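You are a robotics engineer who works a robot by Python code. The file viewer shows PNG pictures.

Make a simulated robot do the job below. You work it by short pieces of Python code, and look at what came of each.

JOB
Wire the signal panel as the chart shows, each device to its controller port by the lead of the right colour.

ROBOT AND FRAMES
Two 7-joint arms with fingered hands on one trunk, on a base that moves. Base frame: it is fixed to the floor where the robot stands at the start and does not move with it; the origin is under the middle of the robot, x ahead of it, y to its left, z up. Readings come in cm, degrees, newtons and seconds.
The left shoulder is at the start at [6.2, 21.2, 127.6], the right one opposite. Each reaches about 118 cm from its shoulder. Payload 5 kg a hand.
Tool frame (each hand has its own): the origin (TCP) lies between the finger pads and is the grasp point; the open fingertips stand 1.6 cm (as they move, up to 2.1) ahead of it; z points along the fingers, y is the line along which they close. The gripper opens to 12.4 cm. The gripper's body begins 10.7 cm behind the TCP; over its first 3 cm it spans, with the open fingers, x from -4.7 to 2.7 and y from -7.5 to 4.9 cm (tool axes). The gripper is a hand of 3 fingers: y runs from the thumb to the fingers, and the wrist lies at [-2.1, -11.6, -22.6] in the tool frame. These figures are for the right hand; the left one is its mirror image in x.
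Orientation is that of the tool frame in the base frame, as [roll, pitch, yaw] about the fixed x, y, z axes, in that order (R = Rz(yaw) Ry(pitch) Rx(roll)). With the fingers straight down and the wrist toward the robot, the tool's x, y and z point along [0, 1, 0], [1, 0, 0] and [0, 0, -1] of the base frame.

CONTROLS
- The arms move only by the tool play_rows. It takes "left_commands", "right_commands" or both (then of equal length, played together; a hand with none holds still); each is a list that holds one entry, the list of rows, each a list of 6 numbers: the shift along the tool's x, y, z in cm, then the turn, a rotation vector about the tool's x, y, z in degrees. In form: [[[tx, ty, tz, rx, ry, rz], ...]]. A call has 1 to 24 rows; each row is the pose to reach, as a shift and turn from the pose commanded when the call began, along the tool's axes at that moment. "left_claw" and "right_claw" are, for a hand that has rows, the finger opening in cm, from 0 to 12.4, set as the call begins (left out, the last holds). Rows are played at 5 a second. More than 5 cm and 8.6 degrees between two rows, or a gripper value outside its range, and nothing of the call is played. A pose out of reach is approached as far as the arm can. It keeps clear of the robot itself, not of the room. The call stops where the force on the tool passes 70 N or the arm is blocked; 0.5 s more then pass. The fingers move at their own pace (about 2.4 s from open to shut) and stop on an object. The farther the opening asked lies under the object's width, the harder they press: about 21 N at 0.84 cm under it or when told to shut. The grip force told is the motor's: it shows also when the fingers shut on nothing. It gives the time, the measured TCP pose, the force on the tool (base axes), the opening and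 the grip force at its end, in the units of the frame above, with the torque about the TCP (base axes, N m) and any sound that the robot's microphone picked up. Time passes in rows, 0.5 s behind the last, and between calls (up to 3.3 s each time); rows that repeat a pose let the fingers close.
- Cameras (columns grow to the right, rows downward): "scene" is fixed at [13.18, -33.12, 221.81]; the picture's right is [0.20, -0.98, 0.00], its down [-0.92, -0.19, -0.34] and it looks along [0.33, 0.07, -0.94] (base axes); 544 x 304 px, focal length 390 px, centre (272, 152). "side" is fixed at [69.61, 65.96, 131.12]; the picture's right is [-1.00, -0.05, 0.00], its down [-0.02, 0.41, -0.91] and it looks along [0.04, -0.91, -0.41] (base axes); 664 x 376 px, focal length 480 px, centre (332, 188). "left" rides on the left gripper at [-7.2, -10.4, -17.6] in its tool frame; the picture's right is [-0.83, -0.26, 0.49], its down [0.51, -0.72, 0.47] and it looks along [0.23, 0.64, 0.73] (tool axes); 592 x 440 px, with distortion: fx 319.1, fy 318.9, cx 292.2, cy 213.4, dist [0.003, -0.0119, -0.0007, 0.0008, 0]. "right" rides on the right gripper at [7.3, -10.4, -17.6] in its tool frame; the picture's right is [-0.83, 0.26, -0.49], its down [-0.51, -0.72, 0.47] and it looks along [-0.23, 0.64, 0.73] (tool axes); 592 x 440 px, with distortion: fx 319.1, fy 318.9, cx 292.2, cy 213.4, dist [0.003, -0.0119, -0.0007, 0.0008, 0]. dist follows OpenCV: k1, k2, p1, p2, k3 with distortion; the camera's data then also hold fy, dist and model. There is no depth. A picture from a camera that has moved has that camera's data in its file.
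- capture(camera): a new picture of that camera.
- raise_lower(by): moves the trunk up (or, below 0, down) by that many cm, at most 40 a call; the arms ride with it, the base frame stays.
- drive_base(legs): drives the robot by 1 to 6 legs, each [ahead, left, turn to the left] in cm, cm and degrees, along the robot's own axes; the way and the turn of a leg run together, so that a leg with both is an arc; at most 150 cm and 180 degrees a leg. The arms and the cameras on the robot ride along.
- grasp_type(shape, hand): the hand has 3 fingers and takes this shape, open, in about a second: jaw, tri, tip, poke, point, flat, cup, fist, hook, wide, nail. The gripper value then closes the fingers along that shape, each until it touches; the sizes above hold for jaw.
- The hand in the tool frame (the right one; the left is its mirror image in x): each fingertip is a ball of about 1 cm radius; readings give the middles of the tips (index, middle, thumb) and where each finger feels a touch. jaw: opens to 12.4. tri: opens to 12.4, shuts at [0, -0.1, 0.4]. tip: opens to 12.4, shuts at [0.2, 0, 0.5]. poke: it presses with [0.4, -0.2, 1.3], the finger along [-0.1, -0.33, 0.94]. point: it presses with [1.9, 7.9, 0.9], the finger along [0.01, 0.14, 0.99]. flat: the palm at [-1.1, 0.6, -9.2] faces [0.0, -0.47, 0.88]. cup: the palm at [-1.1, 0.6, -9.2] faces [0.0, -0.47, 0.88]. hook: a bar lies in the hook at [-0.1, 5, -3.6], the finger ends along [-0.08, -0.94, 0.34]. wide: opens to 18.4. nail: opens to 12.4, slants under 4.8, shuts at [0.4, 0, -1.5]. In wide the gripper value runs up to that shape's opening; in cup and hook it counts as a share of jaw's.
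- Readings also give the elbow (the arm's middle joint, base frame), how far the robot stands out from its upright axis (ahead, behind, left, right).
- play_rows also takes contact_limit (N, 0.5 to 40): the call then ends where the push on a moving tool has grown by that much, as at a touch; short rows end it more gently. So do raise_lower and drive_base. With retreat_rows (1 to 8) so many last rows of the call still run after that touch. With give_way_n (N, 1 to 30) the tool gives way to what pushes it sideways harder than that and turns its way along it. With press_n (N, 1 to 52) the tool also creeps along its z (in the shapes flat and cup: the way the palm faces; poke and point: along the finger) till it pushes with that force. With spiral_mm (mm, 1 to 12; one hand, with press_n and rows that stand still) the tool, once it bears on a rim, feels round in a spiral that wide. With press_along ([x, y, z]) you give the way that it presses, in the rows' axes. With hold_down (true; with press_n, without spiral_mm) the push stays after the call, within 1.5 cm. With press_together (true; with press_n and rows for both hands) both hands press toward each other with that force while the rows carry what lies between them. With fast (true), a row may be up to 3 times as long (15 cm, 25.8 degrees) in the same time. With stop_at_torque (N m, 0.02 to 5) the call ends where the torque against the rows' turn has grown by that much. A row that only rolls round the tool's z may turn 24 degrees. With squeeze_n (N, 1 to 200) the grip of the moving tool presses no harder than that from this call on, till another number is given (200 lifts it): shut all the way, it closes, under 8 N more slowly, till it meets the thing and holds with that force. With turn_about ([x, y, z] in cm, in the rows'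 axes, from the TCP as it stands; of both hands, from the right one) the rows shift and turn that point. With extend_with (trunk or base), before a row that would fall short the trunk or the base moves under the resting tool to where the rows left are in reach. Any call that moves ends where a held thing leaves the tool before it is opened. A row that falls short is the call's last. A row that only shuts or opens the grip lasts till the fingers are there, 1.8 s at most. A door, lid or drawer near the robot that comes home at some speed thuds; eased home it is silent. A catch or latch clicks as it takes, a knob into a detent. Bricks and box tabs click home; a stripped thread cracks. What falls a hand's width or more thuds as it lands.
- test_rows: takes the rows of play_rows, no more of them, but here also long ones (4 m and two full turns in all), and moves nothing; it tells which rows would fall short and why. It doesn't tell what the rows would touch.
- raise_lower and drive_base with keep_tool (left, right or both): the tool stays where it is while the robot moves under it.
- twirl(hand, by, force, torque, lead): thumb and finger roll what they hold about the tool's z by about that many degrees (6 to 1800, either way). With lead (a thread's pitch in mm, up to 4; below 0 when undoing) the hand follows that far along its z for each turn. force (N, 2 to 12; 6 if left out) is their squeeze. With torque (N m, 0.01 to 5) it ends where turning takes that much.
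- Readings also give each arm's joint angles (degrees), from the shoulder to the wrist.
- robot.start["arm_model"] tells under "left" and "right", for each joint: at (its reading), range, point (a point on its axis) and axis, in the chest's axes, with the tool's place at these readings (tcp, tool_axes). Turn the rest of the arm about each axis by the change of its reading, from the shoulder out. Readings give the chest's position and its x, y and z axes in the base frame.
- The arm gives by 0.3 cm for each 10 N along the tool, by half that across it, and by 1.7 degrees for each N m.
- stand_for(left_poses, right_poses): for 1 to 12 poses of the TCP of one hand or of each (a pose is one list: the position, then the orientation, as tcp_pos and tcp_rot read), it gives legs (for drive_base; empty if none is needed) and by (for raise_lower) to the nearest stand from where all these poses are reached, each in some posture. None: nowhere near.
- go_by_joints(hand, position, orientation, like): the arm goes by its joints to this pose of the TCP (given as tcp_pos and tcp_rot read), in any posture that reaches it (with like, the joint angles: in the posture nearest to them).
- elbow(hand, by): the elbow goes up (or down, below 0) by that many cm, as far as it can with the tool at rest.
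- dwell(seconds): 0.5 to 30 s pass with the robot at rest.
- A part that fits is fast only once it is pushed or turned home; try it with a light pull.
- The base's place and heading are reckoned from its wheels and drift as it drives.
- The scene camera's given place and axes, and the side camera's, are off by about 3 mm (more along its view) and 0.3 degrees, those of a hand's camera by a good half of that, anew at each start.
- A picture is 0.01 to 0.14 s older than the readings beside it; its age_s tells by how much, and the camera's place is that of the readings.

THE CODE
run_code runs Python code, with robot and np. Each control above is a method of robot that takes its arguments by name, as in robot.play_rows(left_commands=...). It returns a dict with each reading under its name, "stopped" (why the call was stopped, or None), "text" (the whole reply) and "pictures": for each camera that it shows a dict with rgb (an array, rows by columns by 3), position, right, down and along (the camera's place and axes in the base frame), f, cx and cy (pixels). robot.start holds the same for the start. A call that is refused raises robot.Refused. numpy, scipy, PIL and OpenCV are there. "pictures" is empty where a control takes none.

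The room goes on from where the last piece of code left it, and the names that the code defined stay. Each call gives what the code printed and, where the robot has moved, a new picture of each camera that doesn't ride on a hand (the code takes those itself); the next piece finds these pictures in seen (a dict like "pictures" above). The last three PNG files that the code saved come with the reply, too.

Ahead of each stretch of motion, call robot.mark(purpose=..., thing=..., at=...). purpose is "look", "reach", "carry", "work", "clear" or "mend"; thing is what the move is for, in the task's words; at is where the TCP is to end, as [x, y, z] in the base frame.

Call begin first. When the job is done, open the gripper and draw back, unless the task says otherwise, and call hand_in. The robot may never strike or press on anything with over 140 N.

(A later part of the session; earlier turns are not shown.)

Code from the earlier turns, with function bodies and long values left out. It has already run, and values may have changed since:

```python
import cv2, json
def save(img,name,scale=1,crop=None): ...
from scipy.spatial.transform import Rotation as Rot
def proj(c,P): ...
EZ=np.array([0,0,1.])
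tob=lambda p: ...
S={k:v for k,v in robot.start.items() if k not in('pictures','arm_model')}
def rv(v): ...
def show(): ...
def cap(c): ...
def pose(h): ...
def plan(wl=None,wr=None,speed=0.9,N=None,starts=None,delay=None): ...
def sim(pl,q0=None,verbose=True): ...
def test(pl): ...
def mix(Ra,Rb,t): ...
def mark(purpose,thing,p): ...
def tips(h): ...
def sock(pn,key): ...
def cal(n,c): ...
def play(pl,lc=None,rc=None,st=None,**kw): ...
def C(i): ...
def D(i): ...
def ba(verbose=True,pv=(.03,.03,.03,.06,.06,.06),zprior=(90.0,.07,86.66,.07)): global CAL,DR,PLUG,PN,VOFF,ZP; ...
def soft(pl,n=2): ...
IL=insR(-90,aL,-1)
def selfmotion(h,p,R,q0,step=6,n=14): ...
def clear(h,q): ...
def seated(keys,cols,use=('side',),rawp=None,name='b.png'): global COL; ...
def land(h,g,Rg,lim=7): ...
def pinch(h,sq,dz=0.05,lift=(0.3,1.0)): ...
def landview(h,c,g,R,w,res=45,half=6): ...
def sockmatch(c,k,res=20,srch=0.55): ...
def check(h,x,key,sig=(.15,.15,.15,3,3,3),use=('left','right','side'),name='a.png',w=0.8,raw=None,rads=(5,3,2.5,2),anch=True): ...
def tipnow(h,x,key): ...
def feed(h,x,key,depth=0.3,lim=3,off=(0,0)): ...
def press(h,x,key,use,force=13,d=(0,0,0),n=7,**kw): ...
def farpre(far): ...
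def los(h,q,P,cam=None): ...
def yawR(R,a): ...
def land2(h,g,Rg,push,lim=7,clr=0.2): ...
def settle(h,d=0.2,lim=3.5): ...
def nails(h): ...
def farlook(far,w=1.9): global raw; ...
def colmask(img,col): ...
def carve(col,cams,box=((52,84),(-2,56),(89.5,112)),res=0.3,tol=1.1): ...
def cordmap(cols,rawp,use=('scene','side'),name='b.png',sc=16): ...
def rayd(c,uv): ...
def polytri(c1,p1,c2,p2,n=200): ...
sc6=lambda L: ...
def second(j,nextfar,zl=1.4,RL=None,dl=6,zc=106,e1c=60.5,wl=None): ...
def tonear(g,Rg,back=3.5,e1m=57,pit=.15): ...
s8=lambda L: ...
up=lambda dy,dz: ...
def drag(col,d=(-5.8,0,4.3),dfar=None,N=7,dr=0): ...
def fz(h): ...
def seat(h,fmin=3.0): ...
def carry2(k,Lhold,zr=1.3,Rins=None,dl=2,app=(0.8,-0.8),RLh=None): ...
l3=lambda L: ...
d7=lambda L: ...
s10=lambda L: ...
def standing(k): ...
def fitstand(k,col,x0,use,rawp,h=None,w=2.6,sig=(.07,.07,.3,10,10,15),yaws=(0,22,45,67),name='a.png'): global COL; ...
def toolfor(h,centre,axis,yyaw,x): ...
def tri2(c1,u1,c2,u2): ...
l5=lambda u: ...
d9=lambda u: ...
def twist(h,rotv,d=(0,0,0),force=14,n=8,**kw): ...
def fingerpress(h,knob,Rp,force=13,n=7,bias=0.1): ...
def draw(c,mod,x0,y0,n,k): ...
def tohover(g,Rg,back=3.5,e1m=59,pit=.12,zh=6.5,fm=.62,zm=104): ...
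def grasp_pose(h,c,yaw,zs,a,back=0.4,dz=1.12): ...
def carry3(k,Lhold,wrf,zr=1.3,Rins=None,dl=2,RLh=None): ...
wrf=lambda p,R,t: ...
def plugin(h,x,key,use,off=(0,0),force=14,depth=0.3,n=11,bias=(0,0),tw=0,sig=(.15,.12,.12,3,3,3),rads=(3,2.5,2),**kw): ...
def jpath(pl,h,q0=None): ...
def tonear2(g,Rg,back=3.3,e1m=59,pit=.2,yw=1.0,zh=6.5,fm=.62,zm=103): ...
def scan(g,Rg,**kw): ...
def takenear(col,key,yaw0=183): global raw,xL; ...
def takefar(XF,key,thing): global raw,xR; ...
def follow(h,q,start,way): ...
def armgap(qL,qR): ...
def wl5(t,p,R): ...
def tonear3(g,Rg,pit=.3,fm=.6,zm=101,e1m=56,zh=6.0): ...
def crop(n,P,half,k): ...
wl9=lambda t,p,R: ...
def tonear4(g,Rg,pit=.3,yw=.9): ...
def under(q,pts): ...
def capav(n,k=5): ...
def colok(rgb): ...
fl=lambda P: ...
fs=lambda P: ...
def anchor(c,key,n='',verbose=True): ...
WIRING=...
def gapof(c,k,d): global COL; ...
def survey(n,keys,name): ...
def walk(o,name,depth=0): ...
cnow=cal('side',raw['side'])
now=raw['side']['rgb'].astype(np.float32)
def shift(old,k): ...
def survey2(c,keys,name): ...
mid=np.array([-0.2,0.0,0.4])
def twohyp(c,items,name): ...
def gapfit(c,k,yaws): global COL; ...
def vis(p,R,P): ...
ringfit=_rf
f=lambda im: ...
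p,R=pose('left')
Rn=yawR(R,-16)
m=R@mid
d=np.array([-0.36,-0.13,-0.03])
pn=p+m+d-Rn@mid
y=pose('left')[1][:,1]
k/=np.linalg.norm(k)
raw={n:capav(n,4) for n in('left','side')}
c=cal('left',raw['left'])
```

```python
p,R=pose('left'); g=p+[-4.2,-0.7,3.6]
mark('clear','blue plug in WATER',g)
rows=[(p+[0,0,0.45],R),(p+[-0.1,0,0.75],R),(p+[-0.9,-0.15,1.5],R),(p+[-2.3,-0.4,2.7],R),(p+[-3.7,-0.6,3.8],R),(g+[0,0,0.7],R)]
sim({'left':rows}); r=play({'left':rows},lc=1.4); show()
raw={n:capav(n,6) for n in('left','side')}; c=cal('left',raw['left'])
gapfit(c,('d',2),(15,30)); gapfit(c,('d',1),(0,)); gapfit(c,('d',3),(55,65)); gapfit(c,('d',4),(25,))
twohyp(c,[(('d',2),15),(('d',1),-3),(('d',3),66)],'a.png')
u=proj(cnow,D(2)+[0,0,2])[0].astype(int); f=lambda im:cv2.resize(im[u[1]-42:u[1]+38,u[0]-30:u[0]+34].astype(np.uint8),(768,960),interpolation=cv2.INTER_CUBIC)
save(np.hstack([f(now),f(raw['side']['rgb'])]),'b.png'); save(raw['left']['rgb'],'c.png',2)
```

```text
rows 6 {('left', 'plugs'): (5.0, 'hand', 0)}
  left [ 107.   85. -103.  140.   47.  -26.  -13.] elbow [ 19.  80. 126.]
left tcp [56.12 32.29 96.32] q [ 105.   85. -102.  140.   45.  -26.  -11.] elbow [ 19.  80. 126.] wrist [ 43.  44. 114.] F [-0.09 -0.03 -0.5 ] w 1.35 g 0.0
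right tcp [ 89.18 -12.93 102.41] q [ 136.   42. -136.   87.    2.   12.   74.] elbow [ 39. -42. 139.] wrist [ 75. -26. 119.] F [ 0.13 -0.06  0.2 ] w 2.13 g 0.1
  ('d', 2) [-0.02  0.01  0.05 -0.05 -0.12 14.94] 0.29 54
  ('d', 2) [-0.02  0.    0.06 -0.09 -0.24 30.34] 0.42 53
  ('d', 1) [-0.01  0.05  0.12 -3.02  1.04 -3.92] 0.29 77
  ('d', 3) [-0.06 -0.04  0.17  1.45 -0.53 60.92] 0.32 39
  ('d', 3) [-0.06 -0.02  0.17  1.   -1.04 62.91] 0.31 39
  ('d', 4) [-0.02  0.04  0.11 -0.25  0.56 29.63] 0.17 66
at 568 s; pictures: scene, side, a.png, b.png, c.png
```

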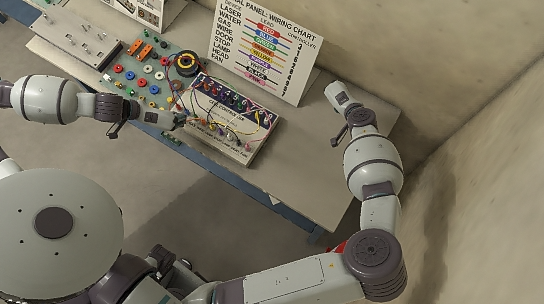

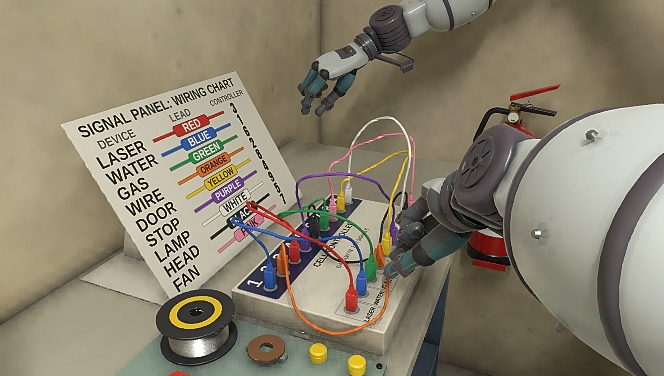

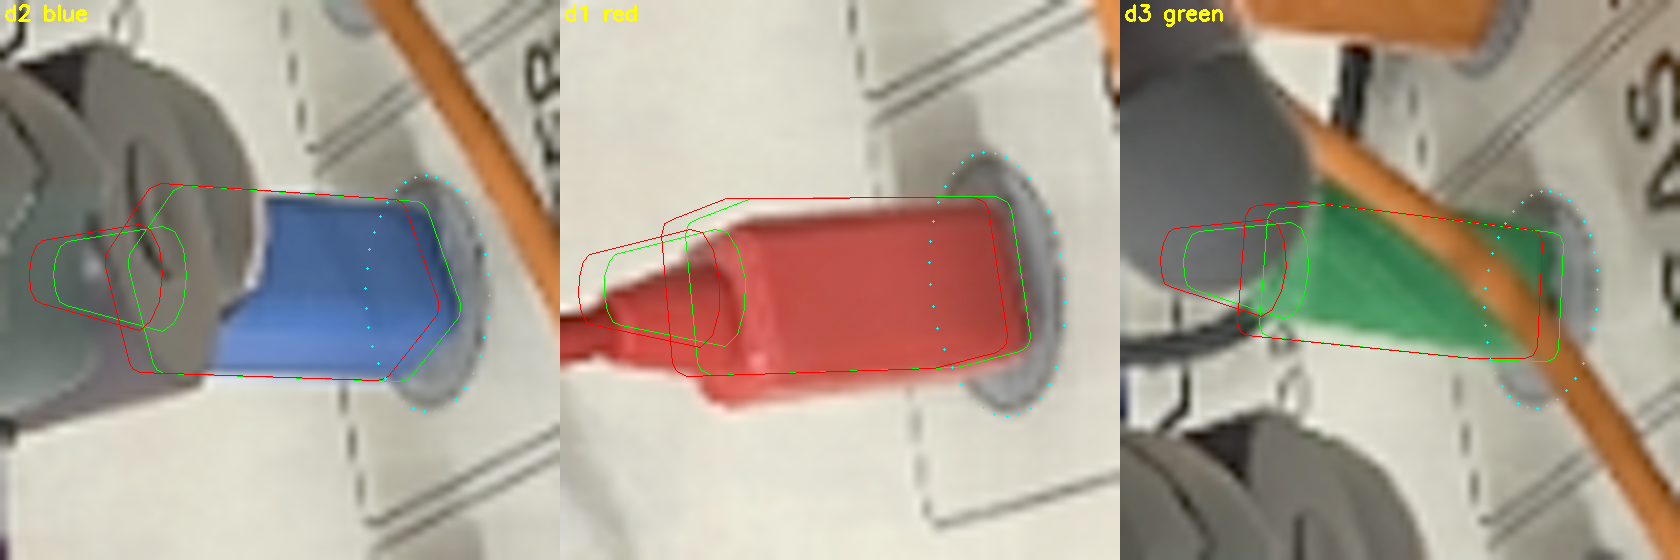

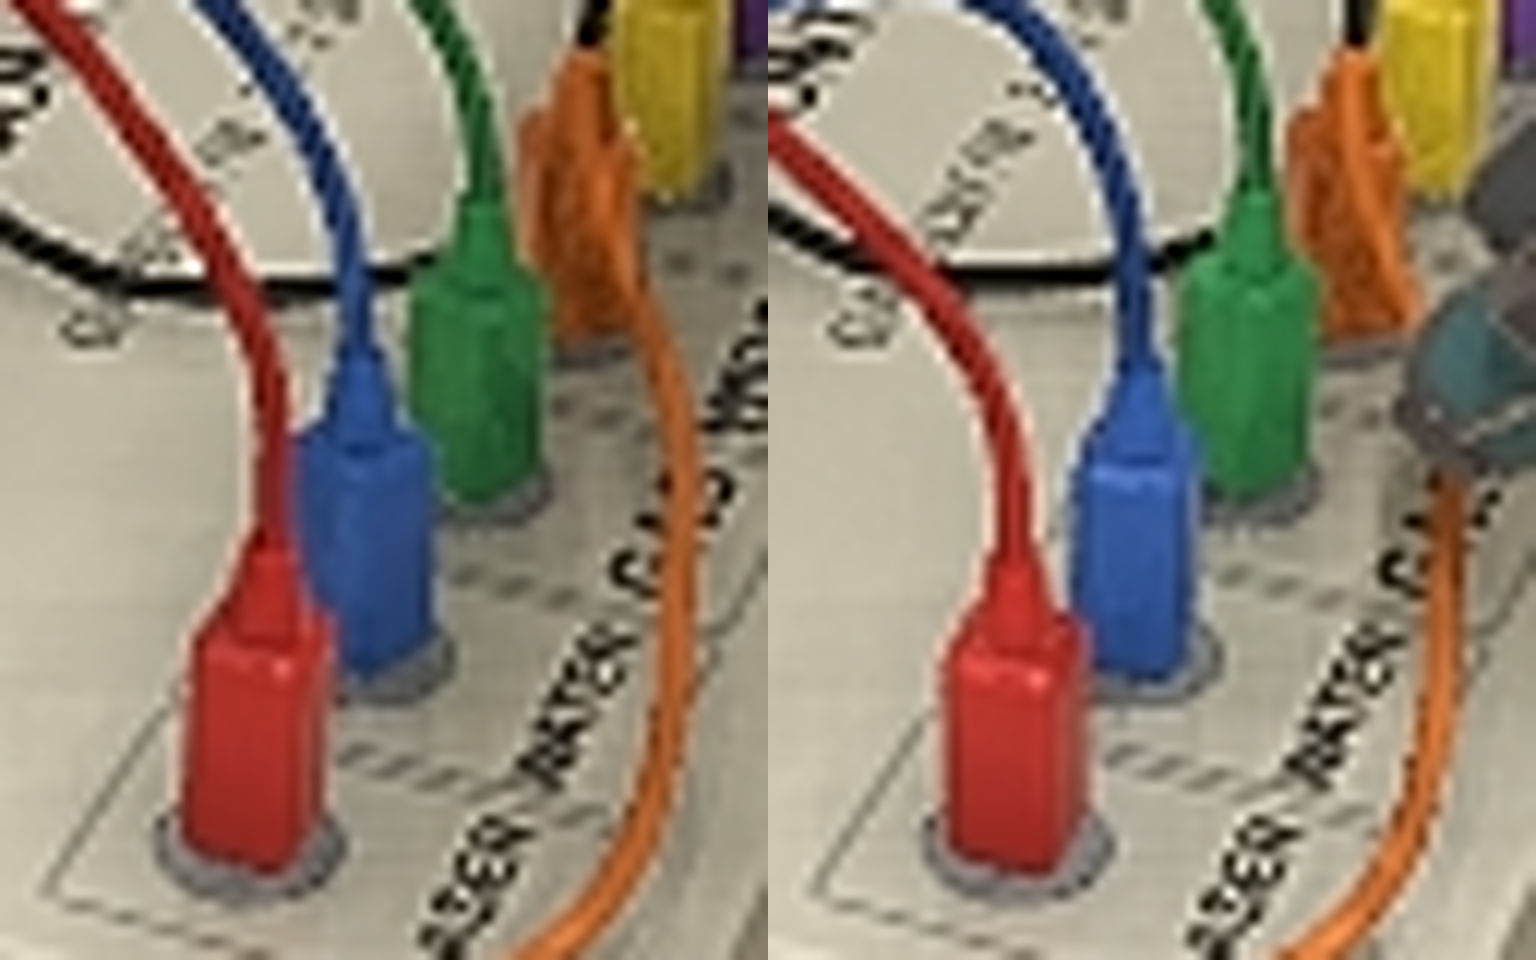

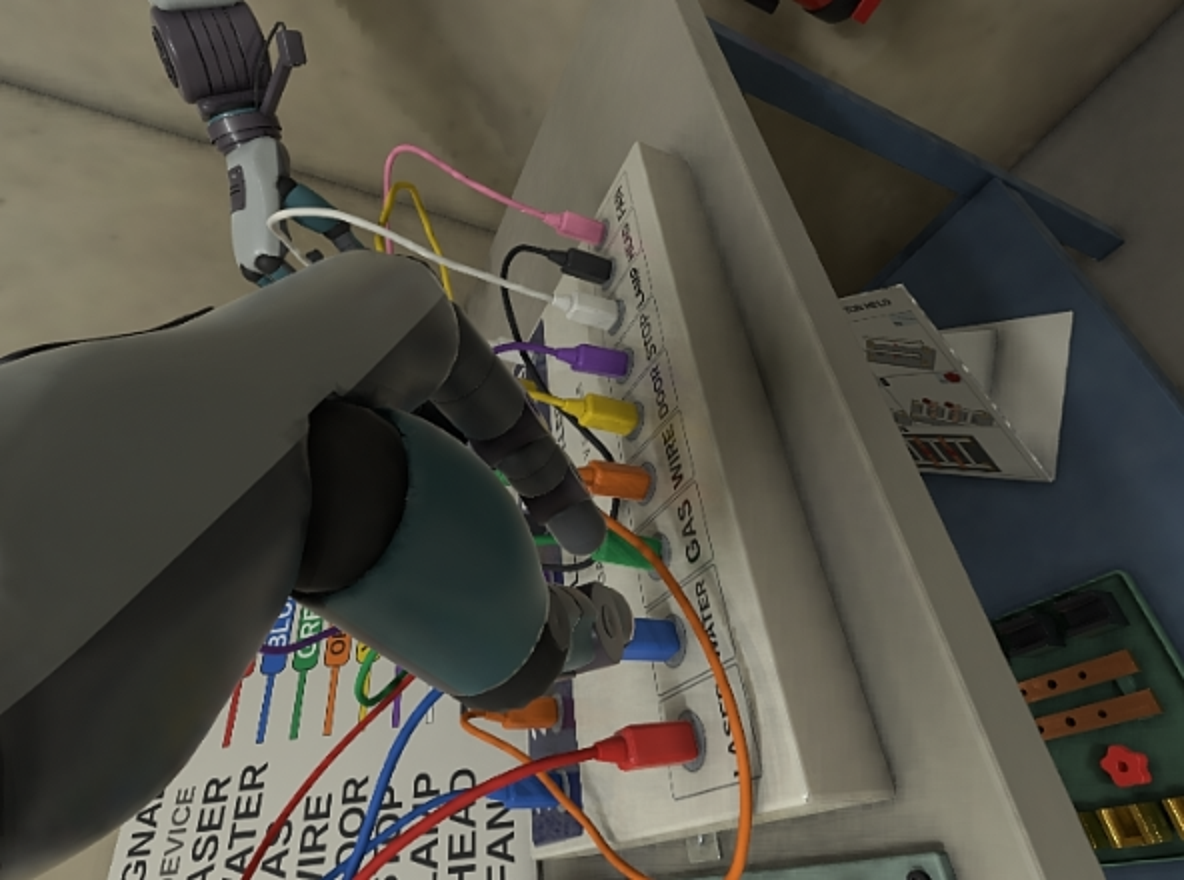

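```python
pL,RL=pose('left'); pR,RR=pose('right')
print(pL.round(1),Rot.from_matrix(RL).as_euler('xyz',degrees=True).round(1),S['left_joint angles'])
print(pR.round(1),Rot.from_matrix(RR).as_euler('xyz',degrees=True).round(1),S['right_joint angles'])
print({k:sock(PN,k).round(1) for k in WIRING})
Re=rv([0,1,0])@yawR(IL,-3)
print('Re',Rot.from_matrix(Re).as_euler('xyz',degrees=True).round(1))
e=np.array([57,35.5,111.])
pl=soft(plan([([56.2,33.5,103],mix(RL,Re,.6)),(e,Re)],[(pR+[0,0,2.0],RR)],speed=.85))
sim(pl); test(pl)
c=cap('scene'); s=cap('side')
save(cv2.resize(c['rgb'],None,fx=2,fy=2,interpolation=cv2.INTER_CUBIC),'sc.png'); save(cv2.resize(s['rgb'],None,fx=2,fy=2,interpolation=cv2.INTER_CUBIC),'sd.png')
```

```text
[56.1 32.3 96.3] [172.2 -34.7  13.6] [104.6, 85.1, -102.2, 140.1, 45.4, -26.1, -11.2]
[ 89.2 -12.9 102.4] [161.3  23.  147.1] [136.4, 42.3, -136.1, 87.2, 2.4, 11.6, 74.1]
{('d', 1): array([60.8, 36.8, 90. ]), ('d', 2): array([60.7, 33. , 90. ]), ('d', 3): array([60.7, 29.2, 90. ]), ('d', 4): array([60.7, 25.4, 90. ]), ('d', 5): array([60.7, 21.6, 90. ]), ('d', 6): array([60.6, 17.9, 90. ]), ('d', 7): array([60.6, 14.1, 90. ]), ('d', 8): array([60.6, 10.3, 90. ]), ('d', 9): array([60.5,  6.5, 90. ]), ('c', 1): array([73.3, 36.8, 90. ]), ('c', 2): array([73.2, 33. , 90. ]), ('c', 3): array([73.2, 29.2, 90. ]), ('c', 4): array([73.2, 25.4, 90. ]), ('c', 5): array([73.2, 21.6, 90. ]), ('c', 6): array([73.1, 17.8, 90. ]), ('c', 7): array([73.1, 14. , 90. ]), ('c', 8): array([73.1, 10.2, 90. ]), ('c', 9): array([73. ,  6.4, 90. ])}
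Re [179.9 -34.   -3. ]
rows 7 {}
  left [121.  88. -92. 136.  98. -45. -54.] elbow [ 17.  80. 128.]
  right [ 139.   42. -138.   88.    3.   12.   76.] elbow [ 39. -42. 141.]
every row is in reach
at 568 s; pictures: scene, side, sc.png, sd.png
```

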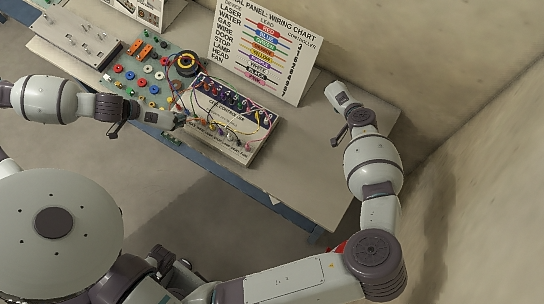

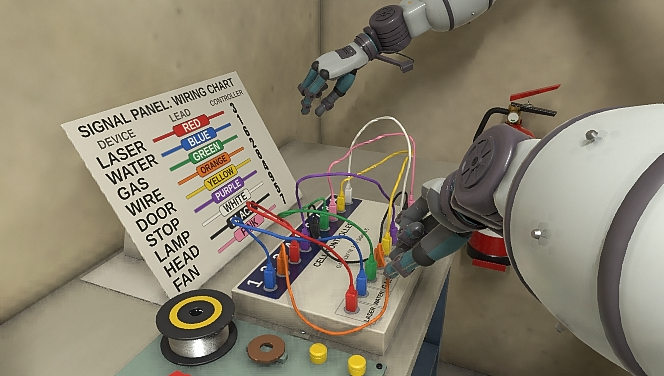

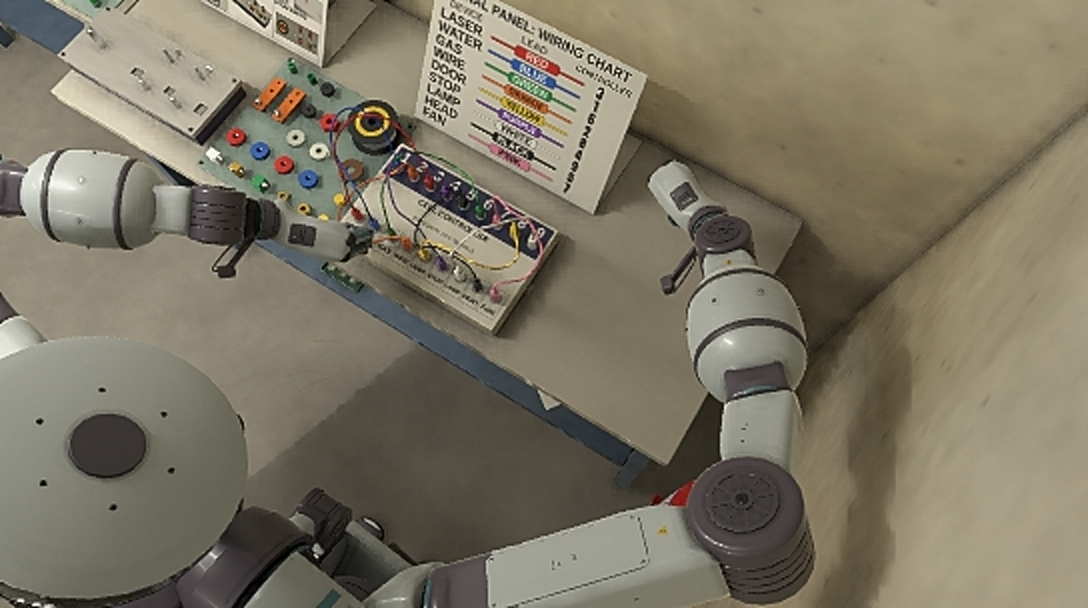

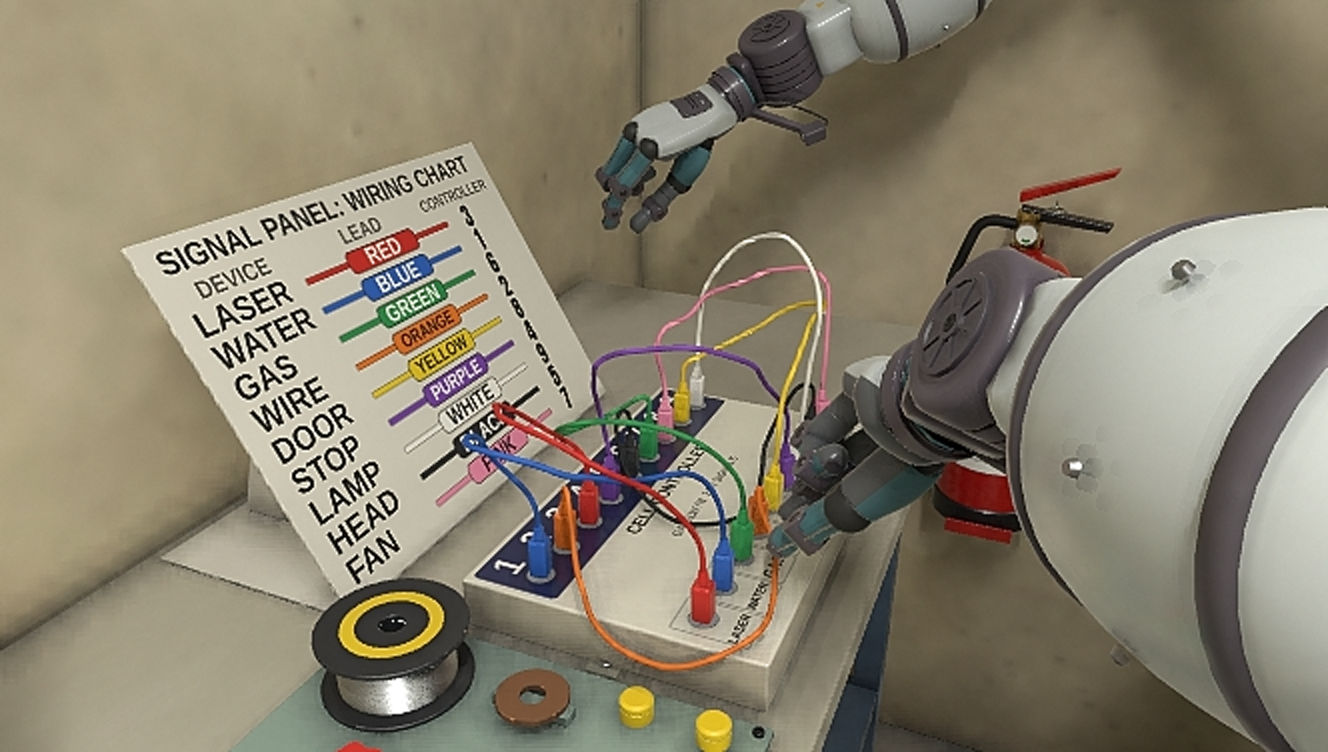

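```python
c=capav('left',3); save(cv2.resize(c['rgb'],None,fx=2,fy=2,interpolation=cv2.INTER_CUBIC),'lf.png')
for e,Re_ in (([55.5,32.3,110],RL),([56.5,34,110],mix(RL,Re,.4)),([57,35.5,111],Re)):
    pl=soft(plan([([56.0,32.6,102],mix(RL,Re_,.4)),(np.array(e,float),Re_)],None,speed=.85)); sim(pl); test(pl)
```

```text
row 5 left ik short
row 6 left ik short
rows 7 {}
  left [117.  88. -92. 144.  74. -38. -24.] elbow [ 17.  80. 128.]
every row is in reach
rows 7 {}
  left [119.  89. -93. 140.  86. -40. -38.] elbow [ 17.  80. 128.]
every row is in reach
rows 7 {}
  left [121.  88. -92. 136.  98. -45. -54.] elbow [ 17.  80. 128.]
every row is in reach
at 568 s; pictures: scene, side, lf.png
```

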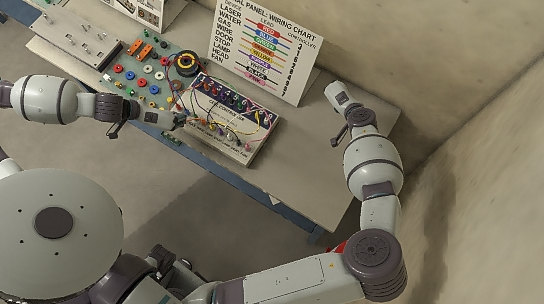

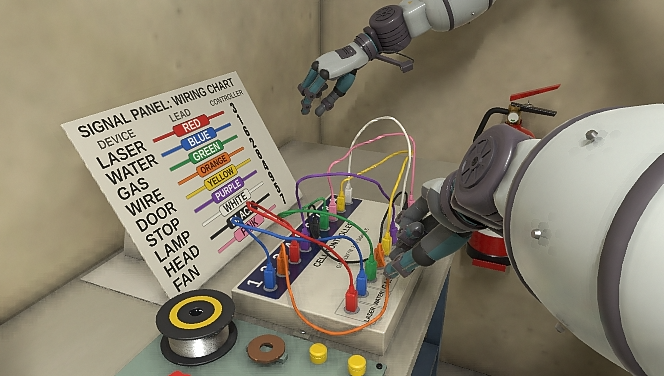

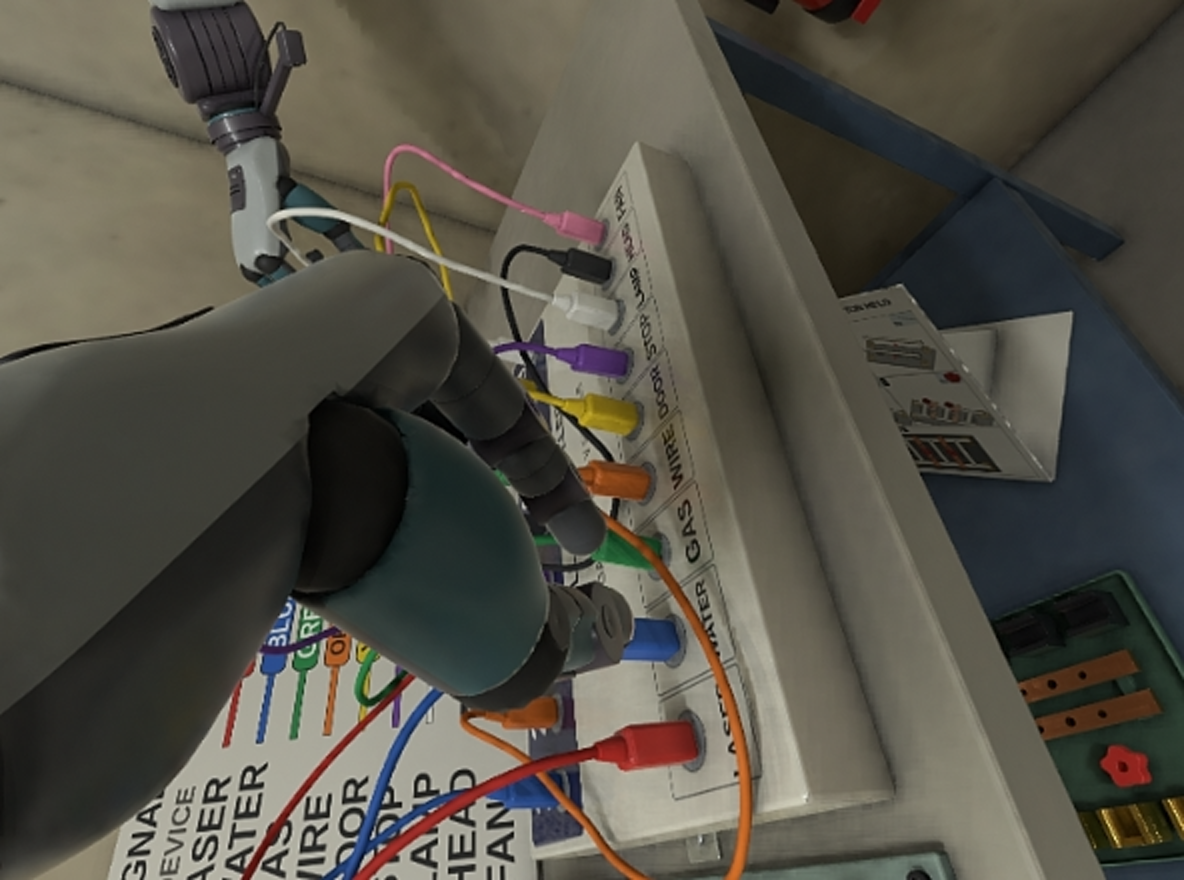

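```python
e=np.array([56.5,34.5,111.]); Re_=mix(RL,Re,.6)
pl=soft(plan([([56.0,32.6,102],mix(RL,Re_,.35)),(e,Re_)],[(pR+[-0.5,0.5,2.0],RR)],speed=.75))
sim(pl); test(pl)
mark('clear','signal panel, wired',e)
r=play(pl,lc=6,rc=6)
print(r['text'])
c=capav('left',4); save(cv2.resize(c['rgb'],None,fx=2,fy=2,interpolation=cv2.INTER_CUBIC),'lf.png')
s=capav('side',5); save(cv2.resize(s['rgb'][90:376,150:500],None,fx=3.5,fy=3.5,interpolation=cv2.INTER_CUBIC),'sd.png')
sc_=capav('scene',5); save(cv2.resize(sc_['rgb'][0:190,130:340],None,fx=5,fy=5,interpolation=cv2.INTER_CUBIC),'sc.png')
```

```text
rows 8 {}
  left [120.  89. -92. 139.  91. -42. -44.] elbow [ 16.  80. 128.]
  right [ 139.   42. -138.   89.    3.   12.   76.] elbow [ 39. -42. 141.]
every row is in reach
time_s: 570.0
left_tcp_pos: [65.2, 12.99, 111.16]
left_tcp_rot: [176.4, -34.3, -15.9]
left_wrist_force: [0.2, -0.3, -1.3]
left_torque: [-0.02, 0.03, 0.0]
left_gripper_width: 5.78
left_finger_force: 0.1
left_shape: tip
left_fingertips: [[-0.03, 3.93, 0.56], [1.27, -0.55, -5.73], [-0.01, -3.98, 0.27]]
left_joint angles: [116.3, 88.7, -87.6, 138.8, 91.7, -42.0, -44.1]
left_elbow: [43.07, 69.91, 128.07]
right_tcp_pos: [78.93, -42.12, 104.37]
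right_tcp_rot: [161.3, 23.0, 127.0]
right_wrist_force: [0.6, -0.1, 0.2]
right_torque: [-0.04, 0.0, 0.02]
right_gripper_width: 5.84
right_finger_force: 0.1
right_shape: tip
right_fingertips: [[0.05, 4.03, 0.49], [-1.17, -0.56, -5.68], [-0.06, -4.16, 0.33]]
right_joint angles: [139.4, 42.0, -137.9, 88.9, 2.7, 11.4, 75.6]
right_elbow: [21.78, -52.25, 141.1]
left joints allow a turn about the tool's z of: [170.0, -20.0]
right joints allow a turn about the tool's z of: [190.0, -290.0]
trunk travel left (down, up): [-46.6, 9.7]
robot x, y, heading: [5.23, 11.03, -24.1]
stands out: [92.3, 26.0, 77.0, 61.1]
chest position: [9.23, 9.45, 128.26]
chest axes: [[0.8354, -0.3704, -0.406], [0.4054, 0.9142, 0.0], [0.3711, -0.1646, 0.9139]]
at 570 s; pictures: scene, side, lf.png, sd.png, sc.png
```

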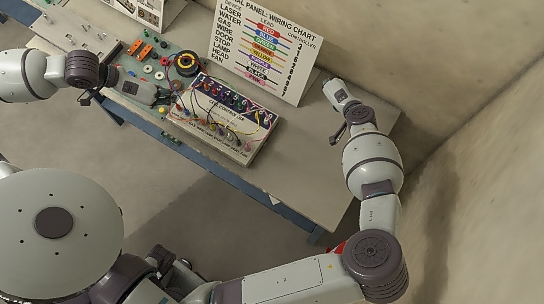

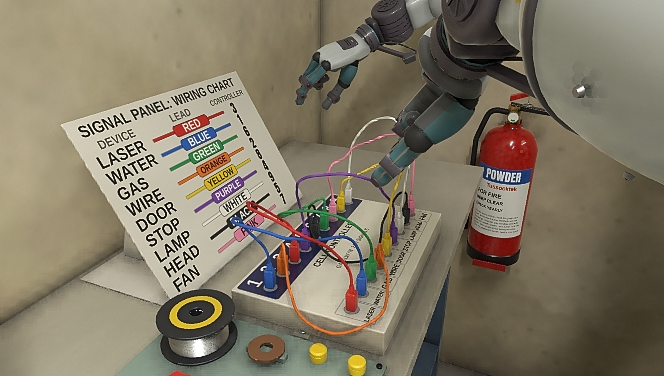

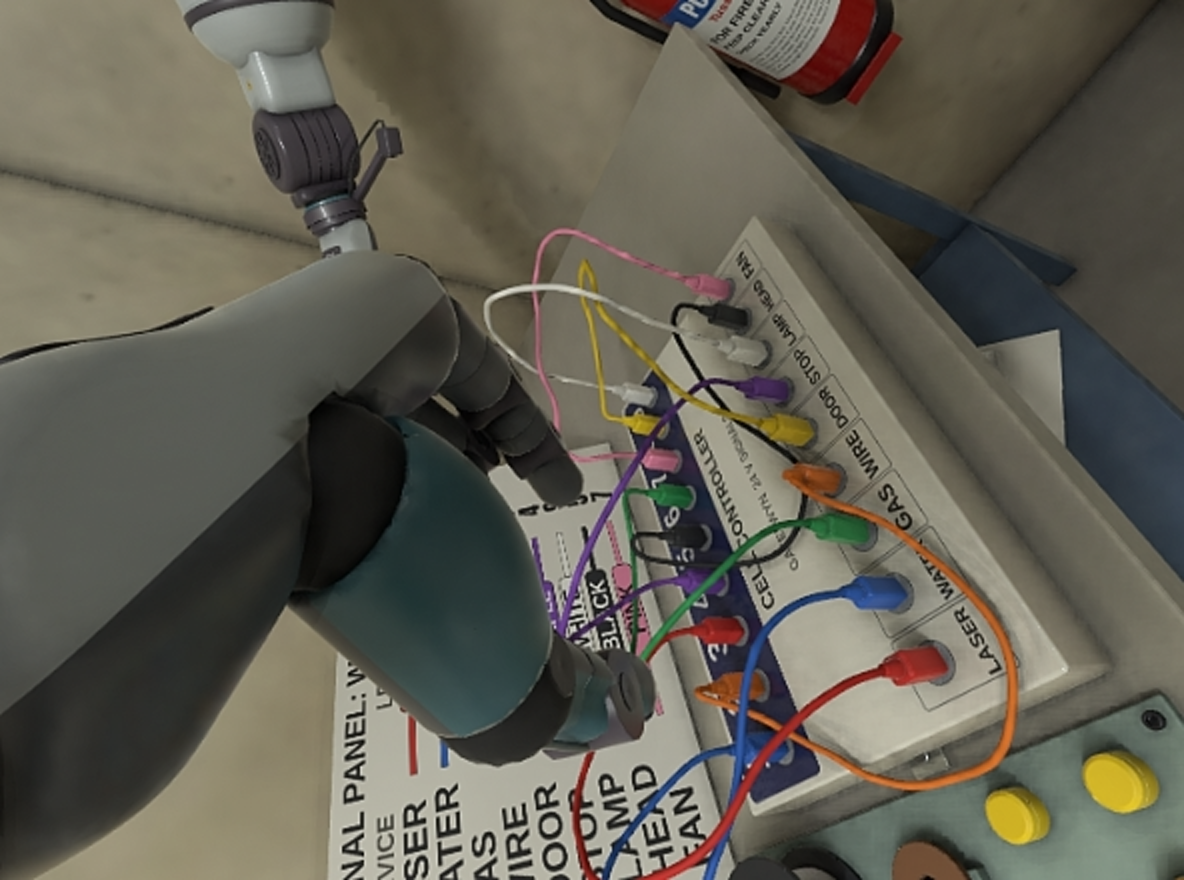

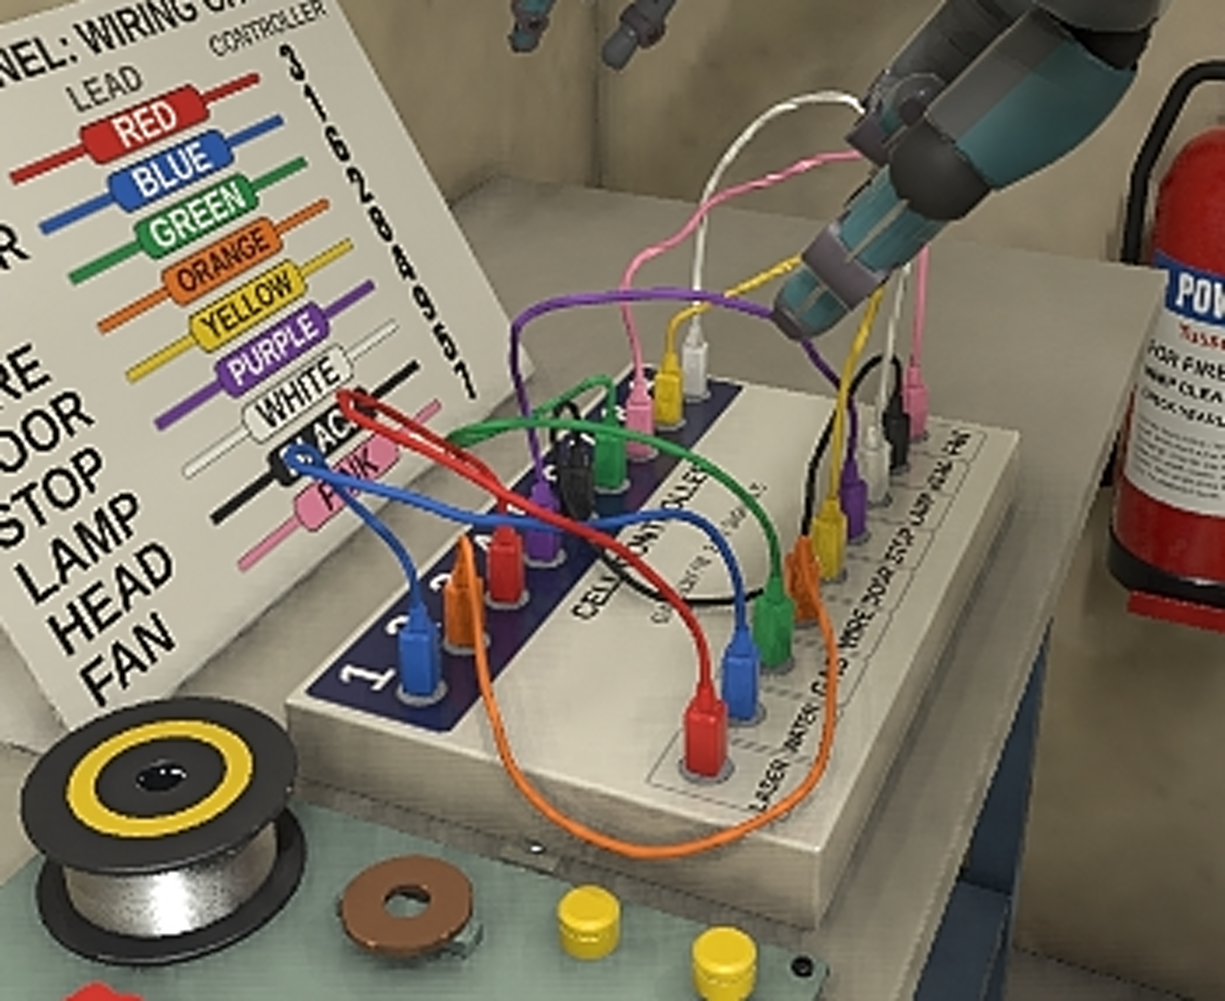

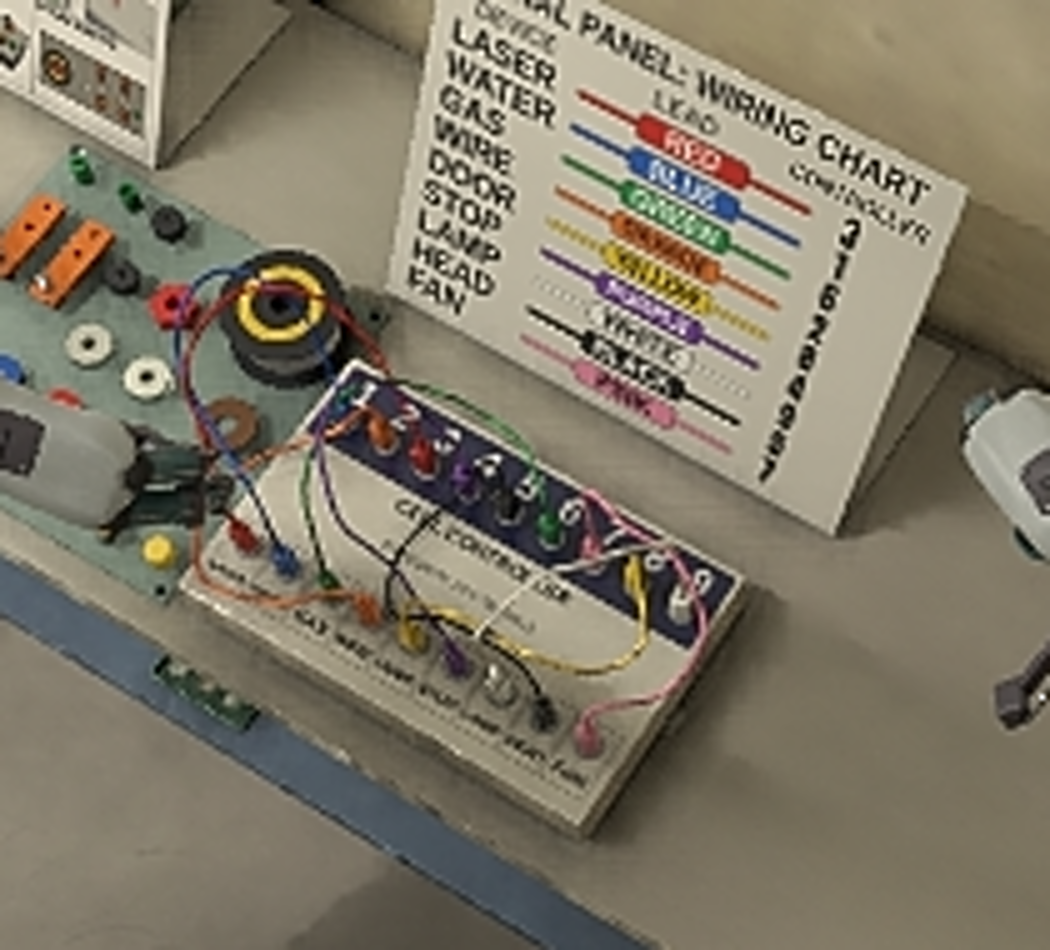

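```python
cL=cal('left',capav('left',6)); cS3=cal('side',capav('side',8))
keys=[('d',i) for i in range(1,10)]+[('c',i) for i in (1,2,3,4,5,6,7,8,9)]
try:
    o=survey2(cL,keys,'svL.png')
except Exception as ex: print('L err',ex)
try:
    twohyp(cS3,[(('d',1),0),(('d',2),0),(('d',3),0),(('c',1),0),(('c',2),0),(('c',3),0)],'thS.png')
except Exception as ex: print('S err',ex)
```

```text
median shift [-0.15  0.08]
('d', 1) red ring [-0.11  0.07] 41 gap 0.18 tilt,yaw [-4.8 -0.6 -1.3] rms 0.1 57
('d', 2) blue ring [-0.13  0.07] 41 gap 0.14 tilt,yaw [-0.4 -0.1 88. ] rms 0.16 54
('d', 3) green ring [-0.13  0.08] 41 gap 0.17 tilt,yaw [ 3.2 -0.6 68. ] rms 0.13 38
('d', 4) orange ring [-0.15  0.11] 41 gap 0.06 tilt,yaw [-1.1  0.4 23.6] rms 0.16 33
('d', 5) yellow ring [-0.13  0.1 ] 41 gap 0.09 tilt,yaw [ 1.4 -0.7 -0.7] rms 0.14 48
('d', 6) purple ring [-0.17  0.13] 41 gap 0.14 tilt,yaw [-1.3  1.9 54.4] rms 0.13 37
('d', 7) white ring [-0.16  0.14] 40 gap 0.11 tilt,yaw [ 0.2 -0.5 -5.2] rms 0.14 43
('d', 8) black ring [-0.09  0.21] 40 gap 0.14 tilt,yaw [ 0.5 -3.  55.7] rms 0.22 39
('d', 9) pink ring [-0.22  0.2 ] 29 gap 0.17 tilt,yaw [-0.6  0.9 45.3] rms 0.11 37
('c', 1) blue ring [-0.17 -0.06] 32 gap 0.23 tilt,yaw [-0.1 -0.  48.7] rms 0.07 15
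('c', 2) orange ring [-0.13  0.02] 37 gap 0.12 tilt,yaw [-0.1 -0.2  3. ] rms 0.16 26
('c', 3) red ring [-0.13  0.02] 40 gap 0.04 tilt,yaw [-0.1 -0.1 25.2] rms 0.09 45
('c', 4) purple ring [-0.15 -0.03] 36 gap 0.07 tilt,yaw [-1.4  0.5 -0.8] rms 0.25 26
('c', 5) black ring [-0.18  0.02] 39 gap 0.15 tilt,yaw [-1.1  0.4 -4.7] rms 0.2 39
('c', 6) green ring [-0.14  0.05] 40 gap 0.05 tilt,yaw [ 1.3 -0.9 11.3] rms 0.14 36
('c', 7) pink ring [-0.19  0.08] 41 gap 0.11 tilt,yaw [-0.   0.1  5.6] rms 0.07 29
('c', 8) yellow ring [-0.34  0.08] 37 gap 0.31 tilt,yaw [ 0.1  0.1 16.2] rms 0.14 29
('c', 9) white ring [-0.22  0.1 ] 40 gap 0.18 tilt,yaw [ 0.7 -1.7  0.2] rms 0.11 32
at 570 s; pictures: svL.png, thS.png
```

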